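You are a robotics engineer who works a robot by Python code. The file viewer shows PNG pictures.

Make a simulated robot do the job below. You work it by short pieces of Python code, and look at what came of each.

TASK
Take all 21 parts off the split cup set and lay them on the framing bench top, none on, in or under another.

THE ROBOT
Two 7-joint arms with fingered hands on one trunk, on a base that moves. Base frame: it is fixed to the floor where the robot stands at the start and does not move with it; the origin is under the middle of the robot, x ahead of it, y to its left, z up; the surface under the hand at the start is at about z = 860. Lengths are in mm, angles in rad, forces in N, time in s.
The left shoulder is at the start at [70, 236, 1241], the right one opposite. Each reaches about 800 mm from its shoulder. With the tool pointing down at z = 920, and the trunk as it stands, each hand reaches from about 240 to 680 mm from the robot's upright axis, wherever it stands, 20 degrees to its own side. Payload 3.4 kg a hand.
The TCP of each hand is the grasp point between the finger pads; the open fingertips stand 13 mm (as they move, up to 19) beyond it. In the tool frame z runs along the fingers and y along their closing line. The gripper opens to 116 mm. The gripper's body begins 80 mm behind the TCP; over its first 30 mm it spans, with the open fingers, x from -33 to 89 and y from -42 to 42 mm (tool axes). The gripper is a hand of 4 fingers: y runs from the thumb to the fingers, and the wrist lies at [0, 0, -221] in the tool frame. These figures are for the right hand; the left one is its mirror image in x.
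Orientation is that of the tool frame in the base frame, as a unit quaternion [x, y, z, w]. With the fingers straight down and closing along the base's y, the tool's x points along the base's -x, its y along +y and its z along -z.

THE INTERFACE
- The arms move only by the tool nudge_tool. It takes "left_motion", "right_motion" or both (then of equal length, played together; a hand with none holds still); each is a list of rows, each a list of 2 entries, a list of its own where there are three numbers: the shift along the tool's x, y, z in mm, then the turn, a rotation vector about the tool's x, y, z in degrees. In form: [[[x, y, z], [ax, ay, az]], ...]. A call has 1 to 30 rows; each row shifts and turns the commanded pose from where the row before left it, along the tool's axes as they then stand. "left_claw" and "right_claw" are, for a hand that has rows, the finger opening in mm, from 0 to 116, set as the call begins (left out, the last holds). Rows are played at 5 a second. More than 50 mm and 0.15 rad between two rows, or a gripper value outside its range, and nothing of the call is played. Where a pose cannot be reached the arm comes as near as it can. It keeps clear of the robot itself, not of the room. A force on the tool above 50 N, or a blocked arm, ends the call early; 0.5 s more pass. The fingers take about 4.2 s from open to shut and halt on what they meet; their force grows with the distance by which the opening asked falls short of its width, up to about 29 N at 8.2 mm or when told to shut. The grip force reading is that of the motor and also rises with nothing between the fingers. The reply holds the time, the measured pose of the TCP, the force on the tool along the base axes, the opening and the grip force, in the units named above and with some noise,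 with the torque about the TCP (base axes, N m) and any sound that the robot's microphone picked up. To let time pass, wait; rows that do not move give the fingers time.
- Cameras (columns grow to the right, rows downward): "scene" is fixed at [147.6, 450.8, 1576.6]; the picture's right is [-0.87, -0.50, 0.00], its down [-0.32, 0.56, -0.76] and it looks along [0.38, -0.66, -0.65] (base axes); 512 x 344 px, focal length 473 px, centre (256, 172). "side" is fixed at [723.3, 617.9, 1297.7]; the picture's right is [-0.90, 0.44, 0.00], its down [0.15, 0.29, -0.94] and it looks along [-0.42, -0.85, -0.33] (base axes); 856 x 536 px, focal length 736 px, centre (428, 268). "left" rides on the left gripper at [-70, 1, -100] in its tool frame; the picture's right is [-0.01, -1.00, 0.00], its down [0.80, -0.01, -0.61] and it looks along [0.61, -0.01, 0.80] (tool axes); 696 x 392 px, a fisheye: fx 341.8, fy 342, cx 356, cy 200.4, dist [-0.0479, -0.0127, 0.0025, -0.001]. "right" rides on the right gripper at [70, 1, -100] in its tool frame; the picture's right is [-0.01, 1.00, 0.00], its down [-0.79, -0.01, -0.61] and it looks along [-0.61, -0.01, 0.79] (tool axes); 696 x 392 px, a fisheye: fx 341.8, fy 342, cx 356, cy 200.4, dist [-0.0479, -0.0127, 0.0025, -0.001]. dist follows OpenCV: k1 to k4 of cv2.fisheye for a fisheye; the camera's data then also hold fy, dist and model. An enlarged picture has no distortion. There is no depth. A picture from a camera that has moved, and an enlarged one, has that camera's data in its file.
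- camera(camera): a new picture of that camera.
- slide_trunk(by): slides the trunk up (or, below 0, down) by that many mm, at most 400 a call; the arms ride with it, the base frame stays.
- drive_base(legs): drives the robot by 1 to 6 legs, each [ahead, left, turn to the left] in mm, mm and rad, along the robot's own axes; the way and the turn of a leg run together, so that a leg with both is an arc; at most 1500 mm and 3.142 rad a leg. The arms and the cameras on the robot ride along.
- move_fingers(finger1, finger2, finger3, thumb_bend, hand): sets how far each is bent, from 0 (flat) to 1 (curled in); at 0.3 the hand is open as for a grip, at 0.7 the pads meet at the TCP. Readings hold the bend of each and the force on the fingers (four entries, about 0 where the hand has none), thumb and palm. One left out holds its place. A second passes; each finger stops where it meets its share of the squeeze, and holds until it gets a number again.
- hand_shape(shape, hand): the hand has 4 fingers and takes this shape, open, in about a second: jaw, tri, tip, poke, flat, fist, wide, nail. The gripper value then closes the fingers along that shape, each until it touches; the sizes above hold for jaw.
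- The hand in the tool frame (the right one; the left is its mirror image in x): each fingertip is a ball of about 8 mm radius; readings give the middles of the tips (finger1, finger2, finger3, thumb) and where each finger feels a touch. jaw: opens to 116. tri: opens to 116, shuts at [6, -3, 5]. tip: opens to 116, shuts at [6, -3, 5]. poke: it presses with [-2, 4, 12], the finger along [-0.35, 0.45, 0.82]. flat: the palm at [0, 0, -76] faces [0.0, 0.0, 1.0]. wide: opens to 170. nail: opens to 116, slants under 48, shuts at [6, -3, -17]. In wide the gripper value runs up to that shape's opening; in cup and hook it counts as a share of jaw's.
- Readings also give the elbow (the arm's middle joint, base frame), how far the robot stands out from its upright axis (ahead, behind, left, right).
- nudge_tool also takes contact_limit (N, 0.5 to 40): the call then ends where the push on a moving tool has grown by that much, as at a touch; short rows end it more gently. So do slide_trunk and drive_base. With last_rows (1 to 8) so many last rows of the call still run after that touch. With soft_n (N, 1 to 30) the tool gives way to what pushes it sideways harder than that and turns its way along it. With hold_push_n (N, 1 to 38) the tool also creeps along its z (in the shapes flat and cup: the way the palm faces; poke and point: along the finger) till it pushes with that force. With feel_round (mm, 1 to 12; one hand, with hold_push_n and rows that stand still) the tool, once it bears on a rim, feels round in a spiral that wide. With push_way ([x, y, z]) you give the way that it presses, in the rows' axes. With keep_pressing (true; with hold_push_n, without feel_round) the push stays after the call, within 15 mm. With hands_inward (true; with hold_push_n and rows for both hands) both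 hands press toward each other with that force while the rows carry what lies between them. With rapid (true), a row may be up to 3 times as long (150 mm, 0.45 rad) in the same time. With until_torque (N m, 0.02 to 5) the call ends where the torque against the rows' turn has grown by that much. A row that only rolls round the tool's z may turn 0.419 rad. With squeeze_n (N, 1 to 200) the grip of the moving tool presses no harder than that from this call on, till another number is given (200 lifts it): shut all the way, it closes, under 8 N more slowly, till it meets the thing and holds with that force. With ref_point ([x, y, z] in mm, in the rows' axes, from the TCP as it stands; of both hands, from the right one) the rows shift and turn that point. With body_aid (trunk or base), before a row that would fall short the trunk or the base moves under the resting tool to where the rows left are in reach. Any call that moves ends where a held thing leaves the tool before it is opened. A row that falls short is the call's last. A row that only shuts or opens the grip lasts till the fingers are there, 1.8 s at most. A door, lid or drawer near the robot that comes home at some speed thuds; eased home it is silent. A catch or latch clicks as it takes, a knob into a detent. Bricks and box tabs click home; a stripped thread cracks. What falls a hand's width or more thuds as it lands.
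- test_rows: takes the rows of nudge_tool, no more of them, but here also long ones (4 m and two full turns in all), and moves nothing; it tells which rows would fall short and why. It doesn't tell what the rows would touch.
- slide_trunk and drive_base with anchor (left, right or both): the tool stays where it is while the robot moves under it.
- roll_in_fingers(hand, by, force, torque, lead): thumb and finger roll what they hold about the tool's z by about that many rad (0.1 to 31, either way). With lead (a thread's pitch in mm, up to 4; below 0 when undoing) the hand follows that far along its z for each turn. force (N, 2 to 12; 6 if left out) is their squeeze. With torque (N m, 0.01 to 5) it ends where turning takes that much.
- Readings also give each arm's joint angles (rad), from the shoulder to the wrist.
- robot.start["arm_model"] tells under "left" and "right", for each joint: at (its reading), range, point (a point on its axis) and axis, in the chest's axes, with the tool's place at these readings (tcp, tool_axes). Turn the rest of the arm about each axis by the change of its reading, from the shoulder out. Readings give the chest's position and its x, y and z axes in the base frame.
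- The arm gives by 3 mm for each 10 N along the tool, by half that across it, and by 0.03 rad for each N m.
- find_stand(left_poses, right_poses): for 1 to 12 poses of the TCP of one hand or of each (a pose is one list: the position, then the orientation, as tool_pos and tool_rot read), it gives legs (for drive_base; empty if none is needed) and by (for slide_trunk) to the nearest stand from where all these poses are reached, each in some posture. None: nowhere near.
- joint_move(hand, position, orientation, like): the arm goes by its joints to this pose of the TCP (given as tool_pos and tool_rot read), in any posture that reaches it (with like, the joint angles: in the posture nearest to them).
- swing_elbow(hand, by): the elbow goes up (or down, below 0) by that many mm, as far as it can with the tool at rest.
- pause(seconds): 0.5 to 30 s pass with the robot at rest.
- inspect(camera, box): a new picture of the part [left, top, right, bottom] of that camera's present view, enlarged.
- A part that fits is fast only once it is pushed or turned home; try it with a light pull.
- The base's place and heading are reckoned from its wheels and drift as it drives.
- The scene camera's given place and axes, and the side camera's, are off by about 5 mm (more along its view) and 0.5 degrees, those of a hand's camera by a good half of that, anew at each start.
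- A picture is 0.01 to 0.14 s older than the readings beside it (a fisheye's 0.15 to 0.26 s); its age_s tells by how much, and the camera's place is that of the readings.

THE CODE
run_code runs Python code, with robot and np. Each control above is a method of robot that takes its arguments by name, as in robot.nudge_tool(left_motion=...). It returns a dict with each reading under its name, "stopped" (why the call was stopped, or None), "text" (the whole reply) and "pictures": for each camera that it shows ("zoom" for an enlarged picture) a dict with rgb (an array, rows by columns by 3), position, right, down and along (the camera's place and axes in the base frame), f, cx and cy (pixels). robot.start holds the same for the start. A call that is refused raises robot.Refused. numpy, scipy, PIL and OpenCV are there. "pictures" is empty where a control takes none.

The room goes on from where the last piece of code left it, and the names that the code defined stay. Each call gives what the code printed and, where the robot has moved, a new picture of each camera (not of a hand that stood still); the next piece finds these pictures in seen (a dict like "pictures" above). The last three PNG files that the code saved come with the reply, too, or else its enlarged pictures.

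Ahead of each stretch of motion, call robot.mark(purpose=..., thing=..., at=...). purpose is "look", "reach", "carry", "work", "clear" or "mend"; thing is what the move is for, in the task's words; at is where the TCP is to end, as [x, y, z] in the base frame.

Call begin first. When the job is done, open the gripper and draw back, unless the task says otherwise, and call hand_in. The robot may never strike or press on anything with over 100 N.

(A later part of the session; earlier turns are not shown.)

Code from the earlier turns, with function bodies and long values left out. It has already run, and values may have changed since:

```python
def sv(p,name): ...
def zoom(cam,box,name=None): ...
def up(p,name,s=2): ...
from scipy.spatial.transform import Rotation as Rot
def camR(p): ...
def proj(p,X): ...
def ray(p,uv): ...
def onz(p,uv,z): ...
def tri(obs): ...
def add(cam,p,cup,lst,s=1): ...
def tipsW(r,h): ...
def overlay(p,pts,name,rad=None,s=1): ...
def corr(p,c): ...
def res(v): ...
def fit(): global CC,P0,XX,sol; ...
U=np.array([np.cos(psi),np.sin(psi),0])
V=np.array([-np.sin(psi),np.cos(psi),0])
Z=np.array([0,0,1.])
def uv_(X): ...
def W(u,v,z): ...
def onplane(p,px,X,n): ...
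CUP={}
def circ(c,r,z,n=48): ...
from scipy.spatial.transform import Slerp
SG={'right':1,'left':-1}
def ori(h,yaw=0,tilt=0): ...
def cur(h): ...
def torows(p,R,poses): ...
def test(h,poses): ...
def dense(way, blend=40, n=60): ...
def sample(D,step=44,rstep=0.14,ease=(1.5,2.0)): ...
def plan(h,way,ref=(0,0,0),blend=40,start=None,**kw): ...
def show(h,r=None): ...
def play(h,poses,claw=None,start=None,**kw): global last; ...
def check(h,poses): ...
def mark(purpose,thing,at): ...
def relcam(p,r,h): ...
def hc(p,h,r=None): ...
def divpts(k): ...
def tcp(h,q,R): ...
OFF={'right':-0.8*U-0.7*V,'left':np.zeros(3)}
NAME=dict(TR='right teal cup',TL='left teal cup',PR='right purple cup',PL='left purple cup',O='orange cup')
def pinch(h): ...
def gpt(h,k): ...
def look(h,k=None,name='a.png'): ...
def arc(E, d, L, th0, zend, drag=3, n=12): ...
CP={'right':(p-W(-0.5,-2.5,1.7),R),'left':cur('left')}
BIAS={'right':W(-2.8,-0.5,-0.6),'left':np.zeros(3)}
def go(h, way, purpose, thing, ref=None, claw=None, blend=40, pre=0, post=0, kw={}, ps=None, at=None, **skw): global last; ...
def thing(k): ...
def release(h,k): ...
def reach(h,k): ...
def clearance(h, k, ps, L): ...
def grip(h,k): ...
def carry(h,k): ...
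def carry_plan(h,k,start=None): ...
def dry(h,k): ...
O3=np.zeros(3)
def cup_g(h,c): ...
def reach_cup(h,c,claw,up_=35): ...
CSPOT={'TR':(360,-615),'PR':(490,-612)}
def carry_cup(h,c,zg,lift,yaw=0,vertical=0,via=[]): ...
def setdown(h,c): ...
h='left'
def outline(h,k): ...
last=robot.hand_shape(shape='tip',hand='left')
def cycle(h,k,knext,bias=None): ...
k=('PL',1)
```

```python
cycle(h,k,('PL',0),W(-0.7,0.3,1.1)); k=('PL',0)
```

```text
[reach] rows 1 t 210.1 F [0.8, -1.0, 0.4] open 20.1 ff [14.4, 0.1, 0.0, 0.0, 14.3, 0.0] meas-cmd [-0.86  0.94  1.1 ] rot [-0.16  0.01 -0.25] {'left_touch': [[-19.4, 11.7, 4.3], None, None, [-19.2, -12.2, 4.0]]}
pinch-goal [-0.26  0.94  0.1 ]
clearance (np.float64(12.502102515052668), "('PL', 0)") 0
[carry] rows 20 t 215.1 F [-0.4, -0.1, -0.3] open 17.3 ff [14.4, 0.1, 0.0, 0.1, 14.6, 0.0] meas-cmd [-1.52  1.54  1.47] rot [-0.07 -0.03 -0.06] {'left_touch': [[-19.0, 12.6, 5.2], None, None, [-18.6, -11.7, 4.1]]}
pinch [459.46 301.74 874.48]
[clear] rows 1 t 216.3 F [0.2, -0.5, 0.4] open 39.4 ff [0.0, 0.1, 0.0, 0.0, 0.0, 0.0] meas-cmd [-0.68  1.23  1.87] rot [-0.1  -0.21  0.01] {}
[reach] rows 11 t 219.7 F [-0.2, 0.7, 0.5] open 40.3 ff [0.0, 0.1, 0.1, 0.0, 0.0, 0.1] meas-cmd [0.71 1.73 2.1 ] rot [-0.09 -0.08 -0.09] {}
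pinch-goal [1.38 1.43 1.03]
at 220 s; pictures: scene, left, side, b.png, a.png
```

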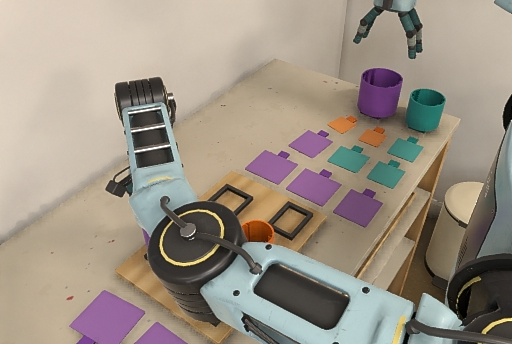

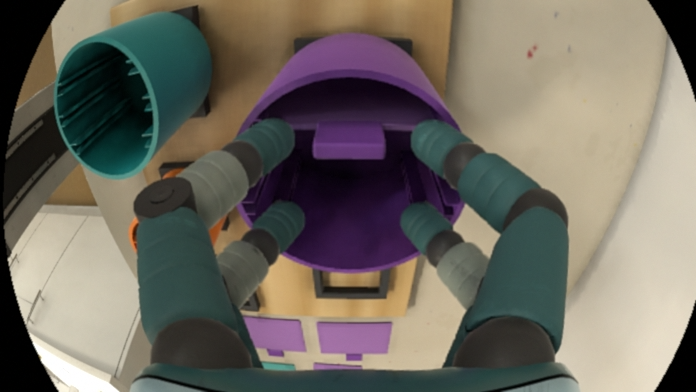

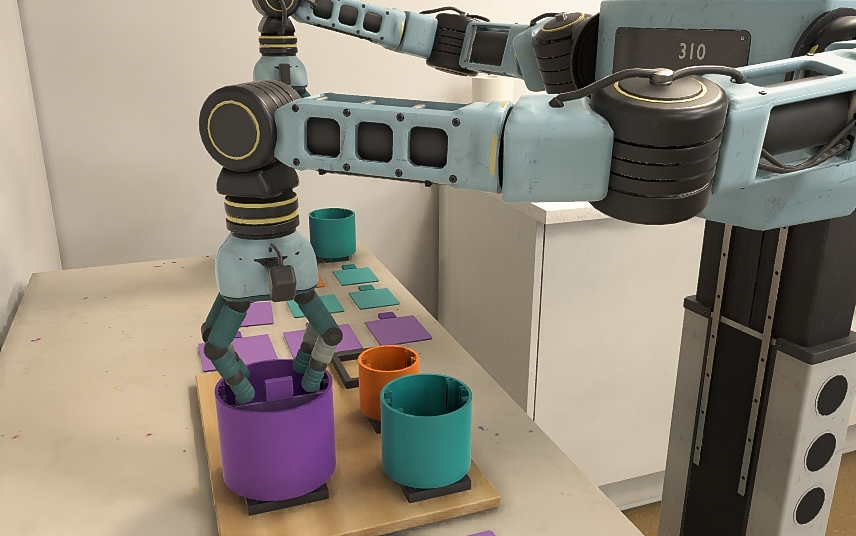

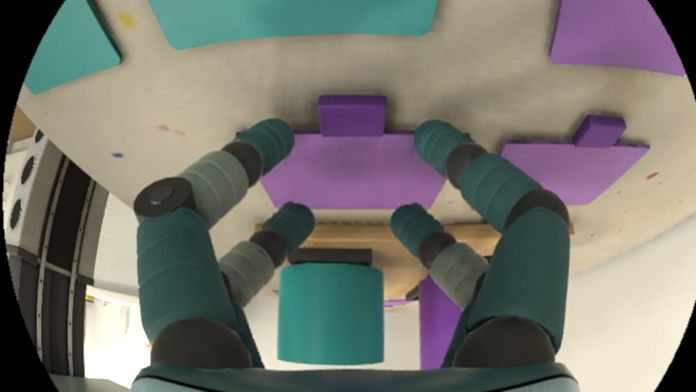

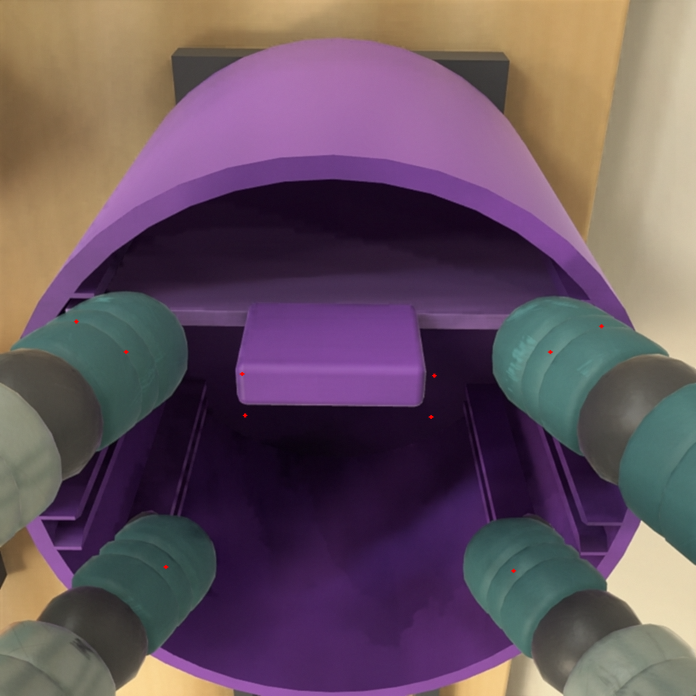

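```python
cycle(h,k,None)
def reach_cup(h,c,claw,up_=35,vmid=240,top=1012):
    g=cup_g(h,c)-BIAS[h]; p,R=CP[h]
    Rm=Slerp([0,1],Rot.concatenate([R,ori(h)]))
    pu=uv_(p); gu=uv_(g); vmid=-SG[h]*vmid; f=(vmid-pu[1])/(gu[1]-pu[1])
    way=[(p+up_*Z,Rm(0.05)),(W(pu[0]+(gu[0]-pu[0])*f,vmid,top),Rm(0.85)),(np.r_[g[:2],top],ori(h)),(g,ori(h))]
    need=abs(claw-last[h+'_opening'])/27.6*5
    for step in range(42,10,-2):
        ps=plan(h,way,ref=O3,blend=[20,60,22],start=CP[h],step=step,ease=(1.5,5))
        nlow=sum(1 for q,Q in ps if np.linalg.norm(q[:2]-g[:2])<5 and q[2]<CUP[c]['c'][2]+20)
        if len(ps)-nlow>=need: break
    go(h,None,'reach',NAME[c],claw=claw,ps=ps)
    print('tcp-goal',uv_(cur(h)[0]-cup_g(h,c)),last[h+'_fingertips'])
BIAS[h]=W(-0.8,0.3,0.8); c='TL'
reach_cup(h,c,98,top=1005)
```

```text
[reach] rows 1 t 220.9 F [-0.9, 0.0, 0.2] open 18.5 ff [15.2, 0.0, 0.0, 0.0, 15.1, 0.0] meas-cmd [0.5  1.81 2.  ] rot [-0.09 -0.08 -0.09] {'left_touch': [[-18.6, 12.7, 4.4], None, None, [-18.0, -11.9, 4.0]]}
pinch-goal [1.17 1.51 0.93]
clearance (np.float64(18.60725800430378), 'board') 0
[carry] rows 20 t 225.4 F [-0.1, 0.5, 0.1] open 18.1 ff [15.2, 0.0, 0.0, 0.0, 15.2, 0.0] meas-cmd [-1.3   0.09  0.57] rot [-0.05 -0.05 -0.14] {'left_touch': [[-19.0, 12.4, 5.1], None, None, [-17.4, -11.8, 4.1]]}
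pinch [351.65 300.3  873.58]
[clear] rows 1 t 227.6 F [0.5, 0.2, -0.1] open 40.4 ff [0.1, 0.0, 0.0, 0.0, 0.0, 0.0] meas-cmd [-0.97 -0.17  0.27] rot [ 0.04 -0.11 -0.2 ] {}
[reach] rows 15 t 230.9 F [0.0, -0.4, 0.9] open 98.4 ff [0.1, 0.0, 0.1, 0.0, 0.0, 0.0] meas-cmd [-0.69 -0.13  0.3 ] rot [-0.24  0.09  0.07] {}
tcp-goal [ 0.11 -0.43 -0.5 ] [[-18.9, 56.2, 5.3], [19.1, 57.3, 5.5], [19.8, -56.7, 4.2], [-17.5, -57.1, 5.3]]
at 231 s; pictures: scene, left, side, b.png
```

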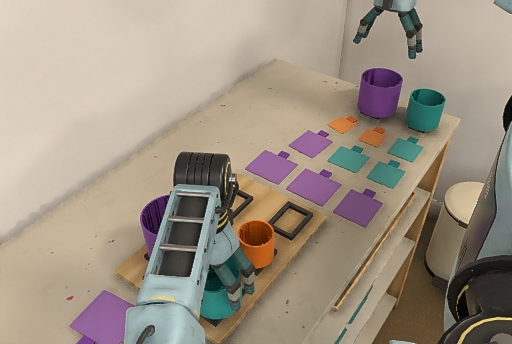

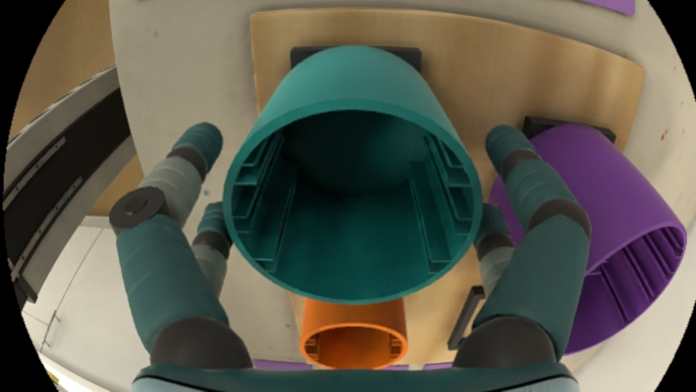

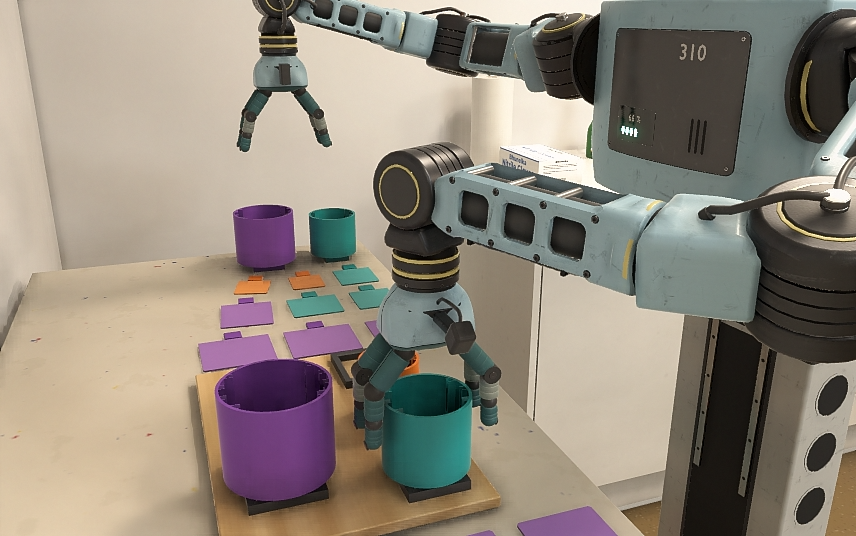

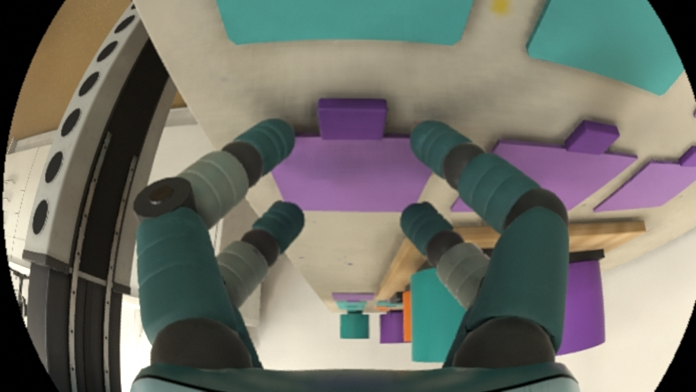

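```python
def carry_cup(h,c,zg,lift=40,vertical=18):
    p,R=CP[h]; s=W(*CSPOT[c],p[2]-16); z0=p[2]
    way=[(np.r_[p[:2],z0+lift],ori(h)),(np.r_[s[:2],z0+lift-8],ori(h)),(s+5*Z,ori(h))]
    head=[(p+dz*Z,R) for dz in (4,12)]
    ps=head+plan(h,way,ref=O3,blend=[lift-vertical,22],start=head[-1],ease=(2,5))
    go(h,None,'carry',NAME[c],ps=ps,at=s)
go(h,None,'reach',NAME[c],claw=62,pre=1,kw=dict(squeeze_n=18))
ff=last[h+'_finger forces']; assert min(ff[0],ff[1],ff[2],ff[4])>5
ZG=cur(h)[0][2]; carry_cup(h,c,ZG)
z=zoom('left',[100,0,600,200],'a.png')
```

```text
[reach] rows 1 t 232.0 F [-0.8, 0.5, -0.5] open 72.2 ff [14.7, 16.2, 14.2, 0.0, 15.4, 0.0] meas-cmd [-0.67 -0.32  0.3 ] rot [-0.24  0.09  0.07] {'left_touch': [[-15.7, 39.6, 5.0], [16.0, 39.5, 5.6], [16.2, -39.1, 5.1], [-17.7, -39.1, 4.5]]}
[carry] rows 18 t 236.2 F [0.3, -0.2, -1.0] open 72.1 ff [15.1, 16.1, 14.4, 0.0, 15.5, 0.1] meas-cmd [-1.17  1.29  1.1 ] rot [-0.23  0.26  0.24] {'left_touch': [[-16.0, 39.5, 4.4], [16.2, 39.4, 5.3], [16.1, -38.8, 4.9], [-17.6, -39.3, 5.1]]}
at 236 s; pictures: scene, left, side, a.png
```

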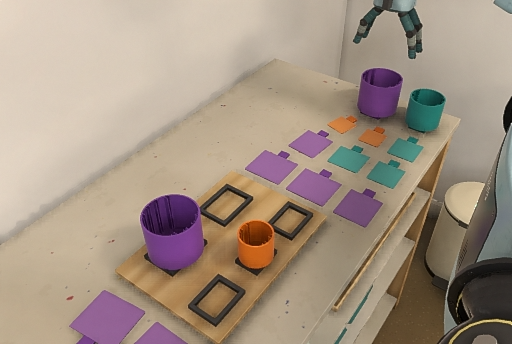

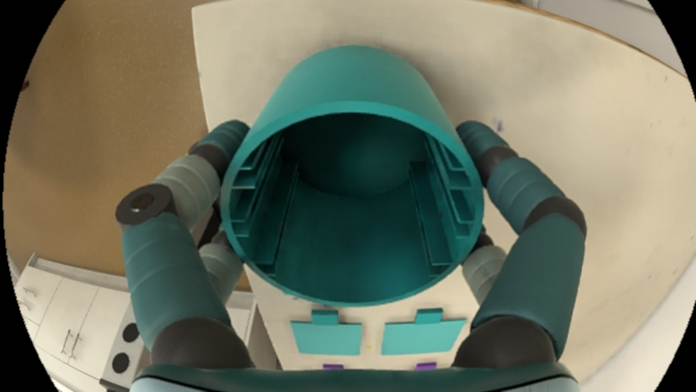

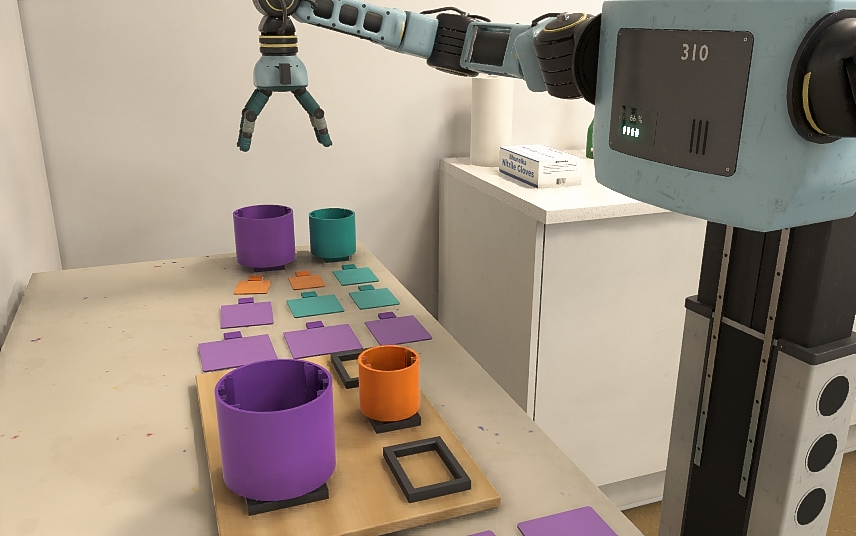

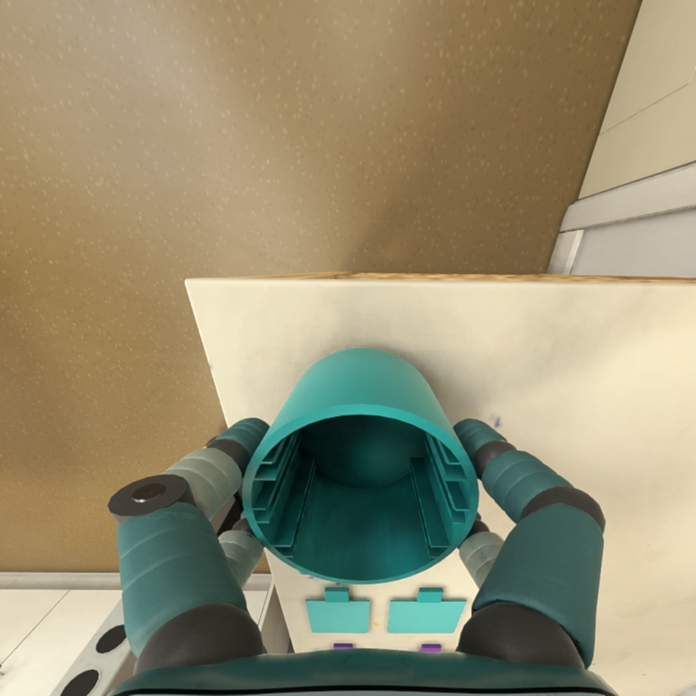

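```python
setdown(h,c); assert -19<cur(h)[0][2]-ZG<-14
go(h,None,'clear',NAME[c],claw=98,pre=1)
sv(robot.camera(camera=h)['pictures'][h],'b.png')
CP[h]=(cur(h)[0],CP[h][1])
def cup_g(h,c): return CUP[c]['c']+OFF[h]-Z*{'P':10,'T':21,'O':16}[c[0]]
BIAS[h]=W(0.5,-0.8,1.0); c='PL'
reach_cup(h,c,116,up_=72,top=1016)
```

```text
[carry] rows 5 t 237.6 F [-0.6, 0.9, 0.6] open 72.0 ff [15.9, 16.0, 15.6, 0.0, 15.7, 0.1] meas-cmd [-1.43  0.86  7.6 ] rot [-0.23  0.26  0.24] {'left_touch': [[-16.0, 39.3, 5.6], [15.5, 40.6, 5.3], [15.8, -39.5, 5.1], [-15.7, -38.4, 4.7]], 'stopped in row 4 (left hand)': "the force on the tool changed by as much as was asked; the commanded pose now lies on the row's line, as far along as the tool got"}
stopped: stopped in row 4 (left hand): the force on the tool changed by as much as was asked; the commanded pose now lies on the row's line, as far along as the tool got
z -14.699999999999932 stopped in row 4 (left hand): the force on the tool changed by as much as was asked; the commanded pose now lies on the row's line, as far along as the tool got
[clear] rows 1 t 238.6 F [-0.1, 0.0, 0.1] open 100.7 ff [0.1, 0.0, 0.1, 0.0, 0.1, 0.0] meas-cmd [-1.28  1.38  1.5 ] rot [ 0.24 -0.09 -0.16] {}
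[reach] rows 20 t 243.9 F [-0.4, -0.3, -0.5] open 115.8 ff [0.0, 0.1, 0.0, 0.1, 0.0, 0.1] meas-cmd [ 2.04  1.28 -2.6 ] rot [ 0.31 -0.18 -0.5 ] {}
tcp-goal [ 1.54  2.08 -3.6 ] [[-18.3, 65.6, 4.2], [18.5, 66.9, 5.5], [19.1, -65.9, 4.6], [-19.2, -66.8, 4.7]]
at 244 s; pictures: scene, left, side, b.png
```

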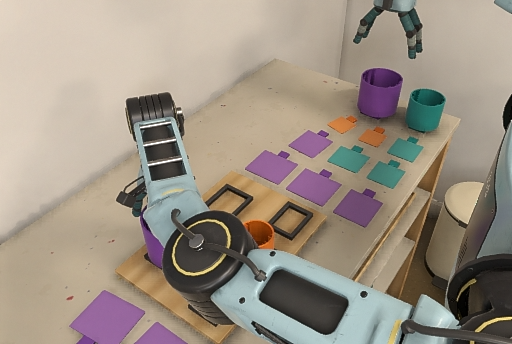

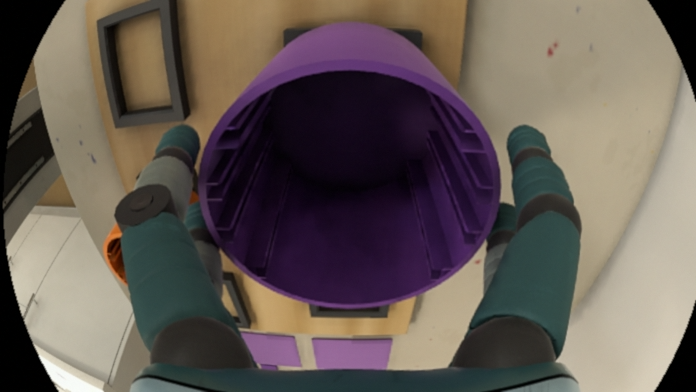

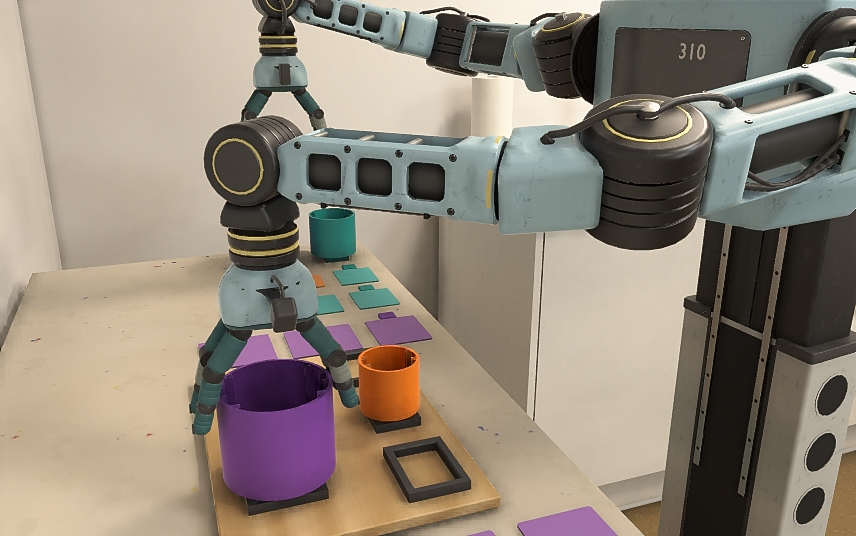

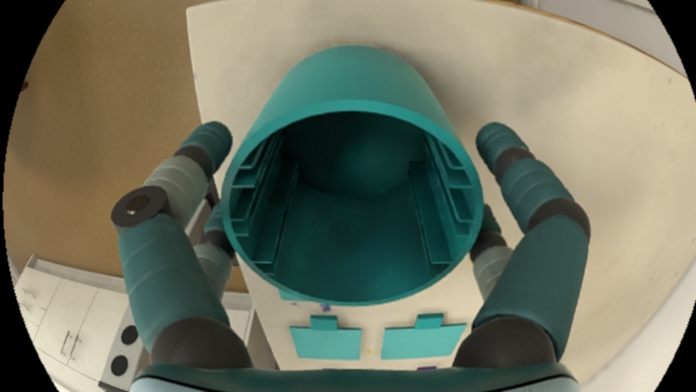

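```python
CP[h]=(cur(h)[0],CP[h][1]); p,R=CP[h]
go(h,None,'reach',NAME[c],claw=84,ps=[(p+W(-1.2,-1.6,1.0),R)]*6,kw=dict(squeeze_n=16))
ff=last[h+'_finger forces']; assert min(ff[0],ff[1],ff[2],ff[4])>5
CSPOT['PL']=(472,521)
ZG=cur(h)[0][2]; CP[h]=(cur(h)[0],CP[h][1]); carry_cup(h,c,ZG)
ff=last[h+'_finger forces']; assert min(ff[0],ff[1],ff[2],ff[4])>5
setdown(h,c)
```

```text
[reach] rows 6 t 245.2 F [1.1, -0.1, -0.7] open 103.6 ff [15.8, 18.8, 19.4, 0.0, 15.5, 0.0] meas-cmd [ 1.25 -0.71 -0.1 ] rot [ 0.23 -0.26 -0.5 ] {'left_touch': [[-16.3, 49.9, -12.9], [18.3, 49.5, -12.9], [19.1, -51.1, -13.1], [-16.8, -50.3, -13.9]]}
[carry] rows 18 t 250.0 F [0.1, 0.6, -1.5] open 103.6 ff [15.7, 18.7, 19.5, 0.0, 15.6, 0.1] meas-cmd [-1.12 -1.85  1.9 ] rot [ 0.23 -0.26 -0.5 ] {'left_touch': [[-15.9, 50.1, -13.3], [18.1, 50.2, -13.1], [18.3, -51.2, -12.9], [-16.4, -50.0, -12.4]]}
[carry] rows 5 t 251.6 F [0.9, -0.5, -1.8] open 103.6 ff [15.6, 18.9, 19.5, 0.1, 15.5, 0.0] meas-cmd [-2.33  0.03  4.9 ] rot [ 0.24 -0.09 -0.5 ] {'left_touch': [[-16.3, 50.9, -13.2], [17.3, 50.2, -12.5], [18.4, -51.3, -13.6], [-15.8, -50.7, -13.2]], 'stopped in row 5 (left hand)': "the force on the tool changed by as much as was asked; the commanded pose now lies on the row's line, as far along as the tool got"}
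stopped: stopped in row 5 (left hand): the force on the tool changed by as much as was asked; the commanded pose now lies on the row's line, as far along as the tool got
z -17.09999999999991 stopped in row 5 (left hand): the force on the tool changed by as much as was asked; the commanded pose now lies on the row's line, as far along as the tool got
at 252 s; pictures: scene, left, side
```

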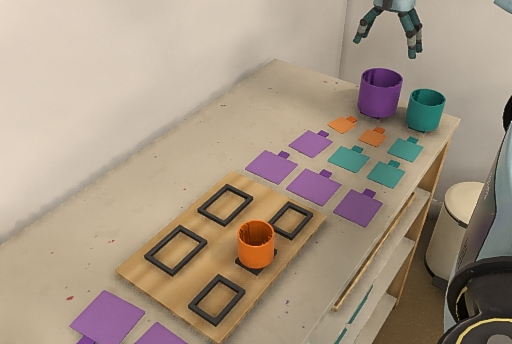

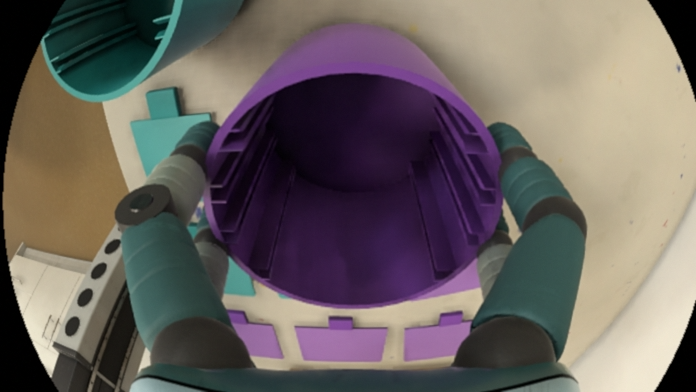

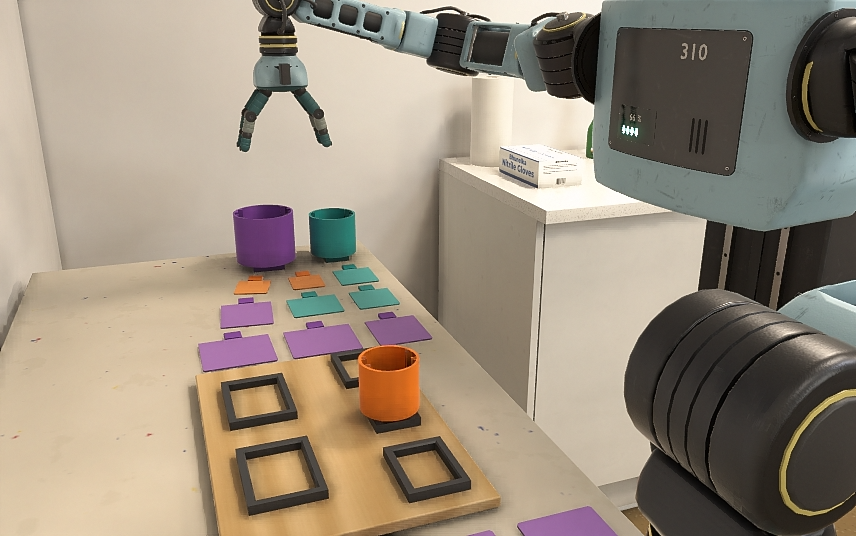

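```python
CP[h]=(cur(h)[0],CP[h][1]); p,R=CP[h]
go(h,None,'clear',NAME[c],claw=116,pre=3,ps=[(p+dz*Z,R) for dz in (6,20,38,48)])
sv(robot.camera(camera=h)['pictures'][h],'b.png')
CP[h]=(cur(h)[0],CP[h][1]); p,R=CP[h]
c='O'; g=cup_g(h,c)-W(1,-0.5,-0.5)
go(h,[(np.r_[g[:2],992],ori(h)),(g,ori(h))],'reach',NAME[c],ref=O3,claw=78,blend=22,step=42,ease=(1.5,6))
print('tcp-goal',uv_(cur(h)[0]-cup_g(h,c)))
print(robot.test_rows(left_motion=torows(*CP[h],[(g+35*Z,ori(h)),(W(*CSPOT[c],g[2]+30),ori(h)),(W(*CSPOT[c],g[2]-22),ori(h))]))['text'].split('\n')[0])
```

```text
[clear] rows 7 t 254.2 F [0.0, -0.4, -0.1] open 115.8 ff [0.0, 0.0, 0.0, 0.0, 0.0, 0.1] meas-cmd [-0.49 -1.06  1.3 ] rot [ 0.08 -0.08  0.  ] {}
[reach] rows 18 t 259.0 F [0.5, -0.4, -0.7] open 78.8 ff [0.1, 0.1, 0.1, 0.0, 0.1, 0.1] meas-cmd [-2.72 -0.23 -2.  ] rot [-0.02 -0.32 -0.09] {}
tcp-goal [-3.72  0.27 -1.5 ]
every row is in reach
at 259 s; pictures: scene, left, side, b.png
```

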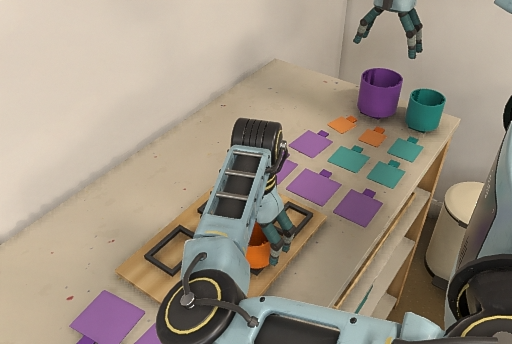

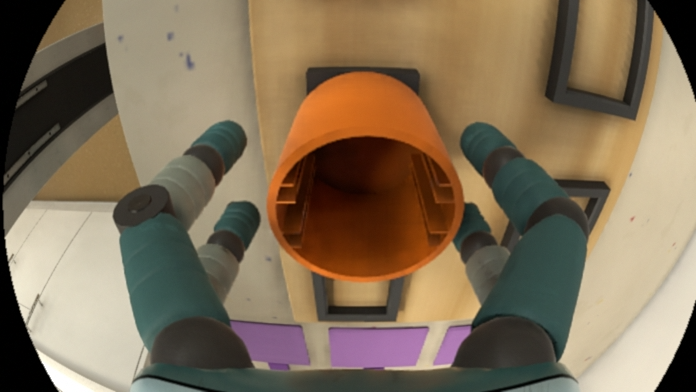

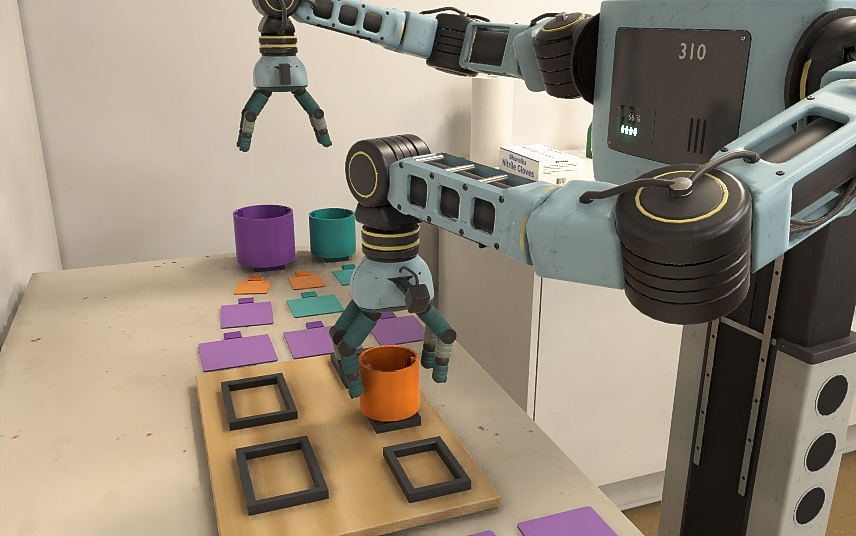

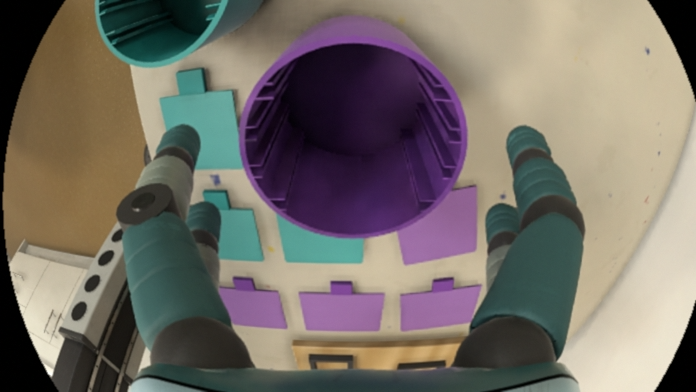

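```python
pl=hc(seen['left'],'left'); e1=uv_(onz(pl,(109,60),860)); e2=uv_(onz(pl,(253,60),875)); print('bench edge',e1,'board edge',e2)
assert e1[0]<292 and e2[0]>385
CSPOT['O']=(round(float(e2[0]))-32-19,5)
CP[h]=(cur(h)[0],CP[h][1]); p,R=CP[h]
go(h,None,'reach',NAME[c],claw=40,ps=[(p+W(3.5,0,0),R)]*7,kw=dict(squeeze_n=12))
ff=last[h+'_finger forces']; assert min(ff[0],ff[1],ff[2],ff[4])>4
print('tcp-goal',uv_(cur(h)[0]-cup_g(h,c)))
ZG=cur(h)[0][2]; CP[h]=(cur(h)[0],CP[h][1]); carry_cup(h,c,ZG,lift=36)
ff=last[h+'_finger forces']; assert min(ff[0],ff[1],ff[2],ff[4])>4
setdown(h,c); print(uv_(cur(h)[0]))
z=zoom('side',[400,320,580,460],'a.png')
```

```text
bench edge [288.15  56.2  860.  ] board edge [390.92  43.29 875.  ]
[reach] rows 7 t 260.4 F [0.6, 0.0, -0.7] open 49.3 ff [10.4, 10.6, 9.9, 0.0, 11.0, 0.0] meas-cmd [-0.25 -0.25  0.6 ] rot [ 0.07 -0.25  0.07] {'left_touch': [[-16.3, 29.0, 3.7], [15.8, 29.5, 4.1], [14.8, -27.9, 3.3], [-17.7, -26.8, 3.7]]}
tcp-goal [-0.47  0.02 -0.9 ]
[carry] rows 9 t 262.7 F [0.3, 0.2, -1.3] open 49.5 ff [10.6, 10.7, 9.7, 0.1, 11.0, 0.1] meas-cmd [0.62 0.52 1.  ] rot [-0.02 -0.32 -0.09] {'left_touch': [[-15.5, 29.4, 3.7], [15.6, 29.9, 4.7], [16.1, -28.0, 3.5], [-17.5, -27.5, 3.5]]}
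[carry] rows 5 t 264.2 F [1.0, 0.1, 0.3] open 49.5 ff [11.1, 11.3, 10.0, 0.0, 11.5, 0.1] meas-cmd [1.3  0.79 7.2 ] rot [-0.1  -0.4  -0.09] {'left_touch': [[-16.1, 28.8, 3.6], [15.5, 29.6, 4.2], [15.4, -28.3, 4.0], [-16.2, -27.2, 3.9]], 'stopped in row 5 (left hand)': "the force on the tool changed by as much as was asked; the commanded pose now lies on the row's line, as far along as the tool got"}
stopped: stopped in row 5 (left hand): the force on the tool changed by as much as was asked; the commanded pose now lies on the row's line, as far along as the tool got
z -14.799999999999955 stopped in row 5 (left hand): the force on the tool changed by as much as was asked; the commanded pose now lies on the row's line, as far along as the tool got
[341.3    5.79 913.7 ]
at 264 s; pictures: scene, left, side, a.png
```

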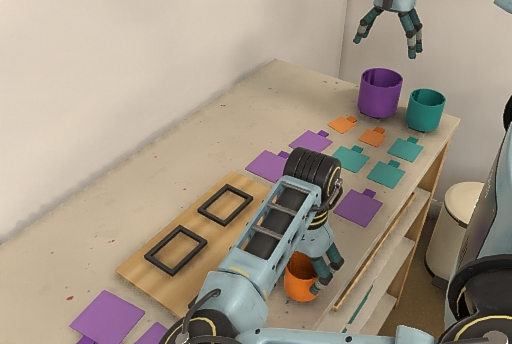

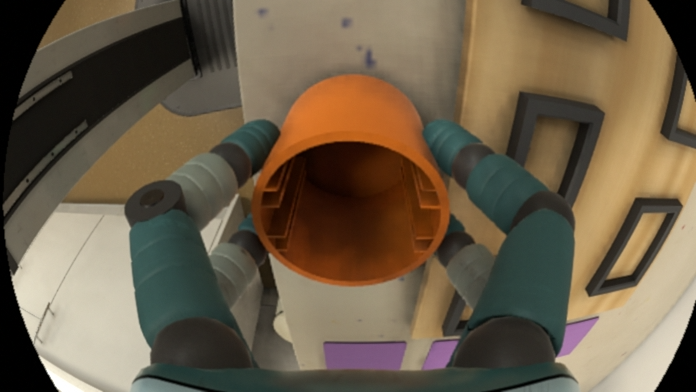

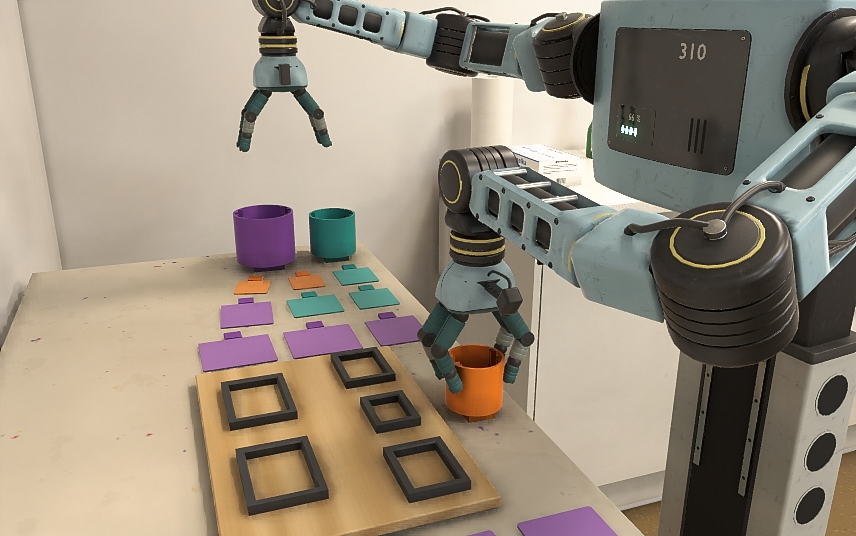

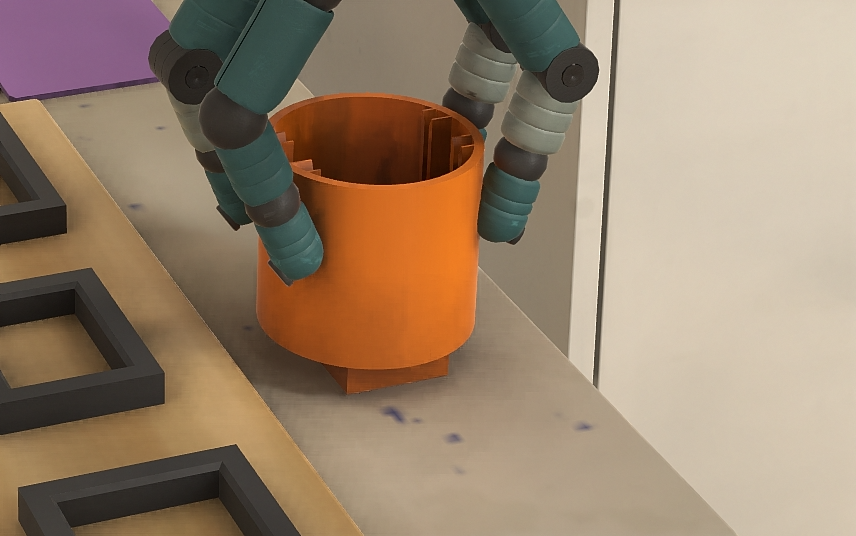

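```python
CP[h]=(cur(h)[0],CP[h][1]); p,R=CP[h]
go(h,[(p+110*Z,ori(h)),(W(430,450,1130),ori(h))],'clear',NAME[c],ref=O3,claw=116,pre=4,blend=55,ease=(3,2))
z=zoom('left',[150,0,560,300],'a.png')
z=zoom('scene',[230,50,470,260]); up(z,'b.png')
z=zoom('side',[180,190,560,536],'c.png')
```

```text
[clear] rows 20 t 269.9 F [0.5, 0.3, -0.5] open 115.9 ff [0.0, 0.1, 0.1, 0.0, 0.0, 0.0] meas-cmd [ 2.91  1.61 -3.8 ] rot [-0.14  0.49  0.4 ] {}
at 270 s; pictures: scene, left, side, a.png, b.png, c.png
```

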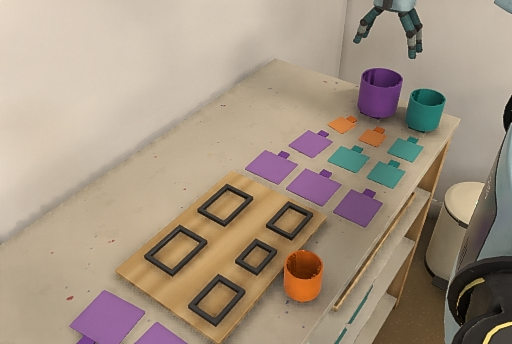

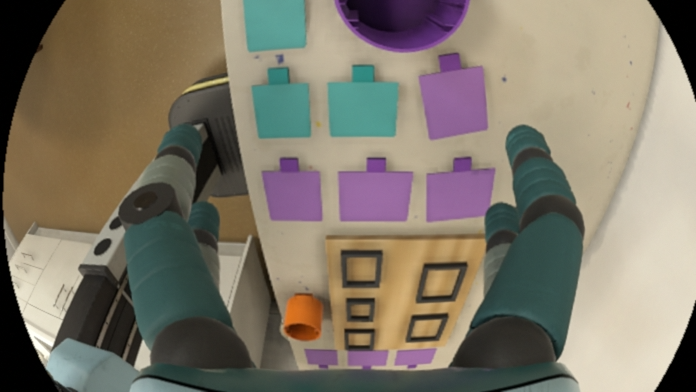

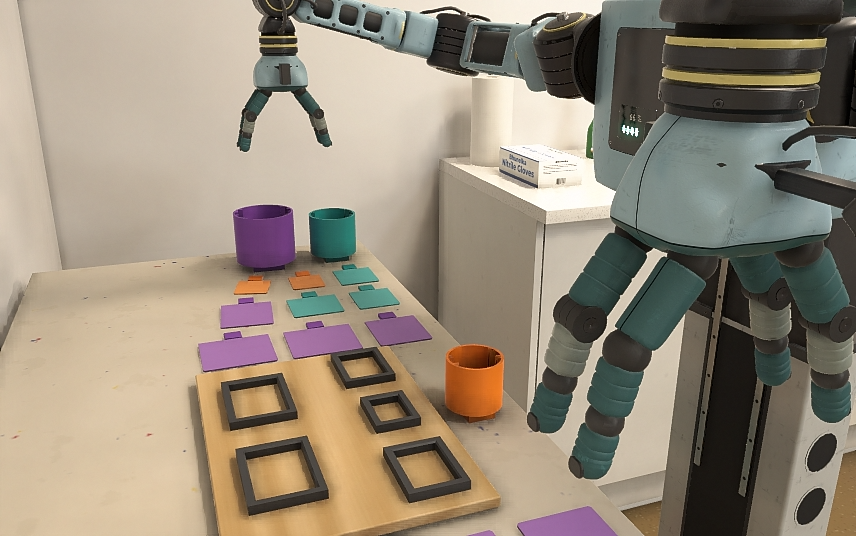

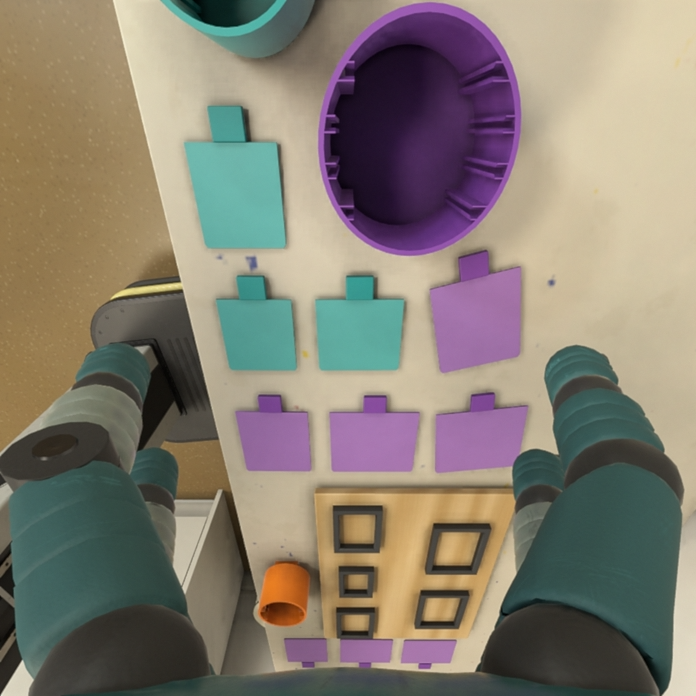

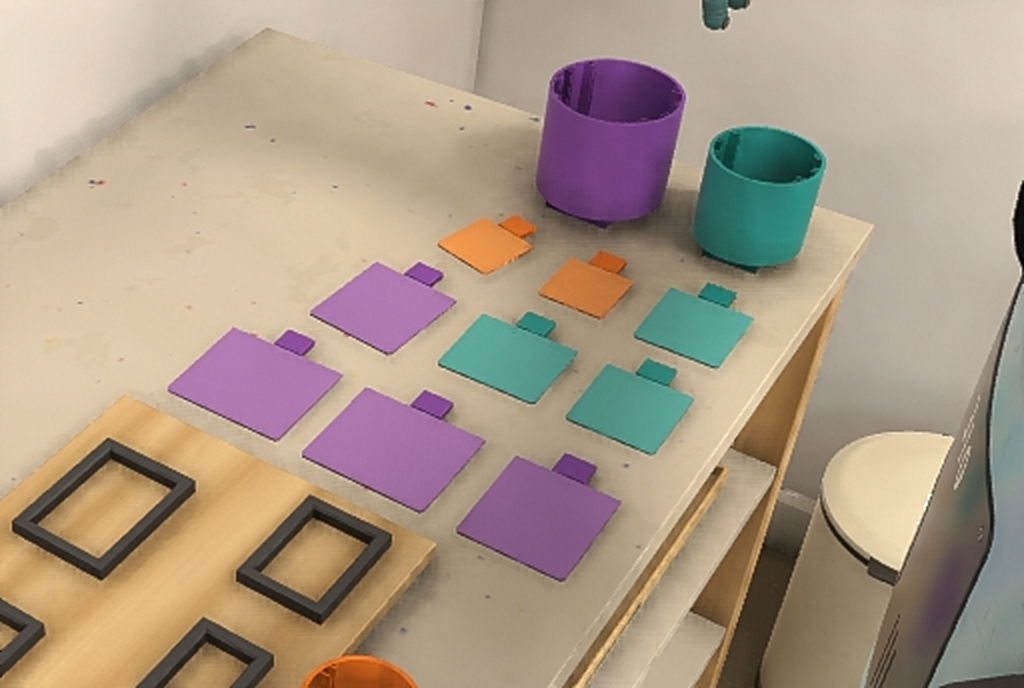

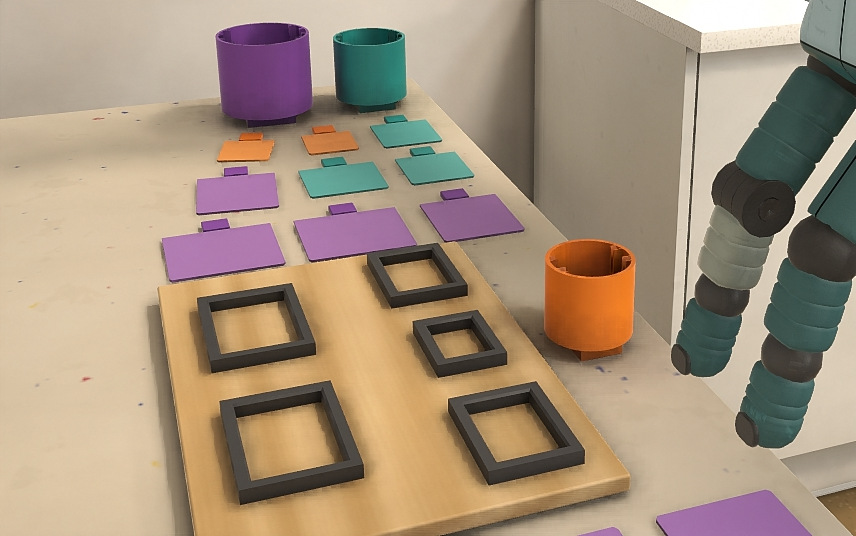

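Request:
hand_in()

```text
Handed in.
```

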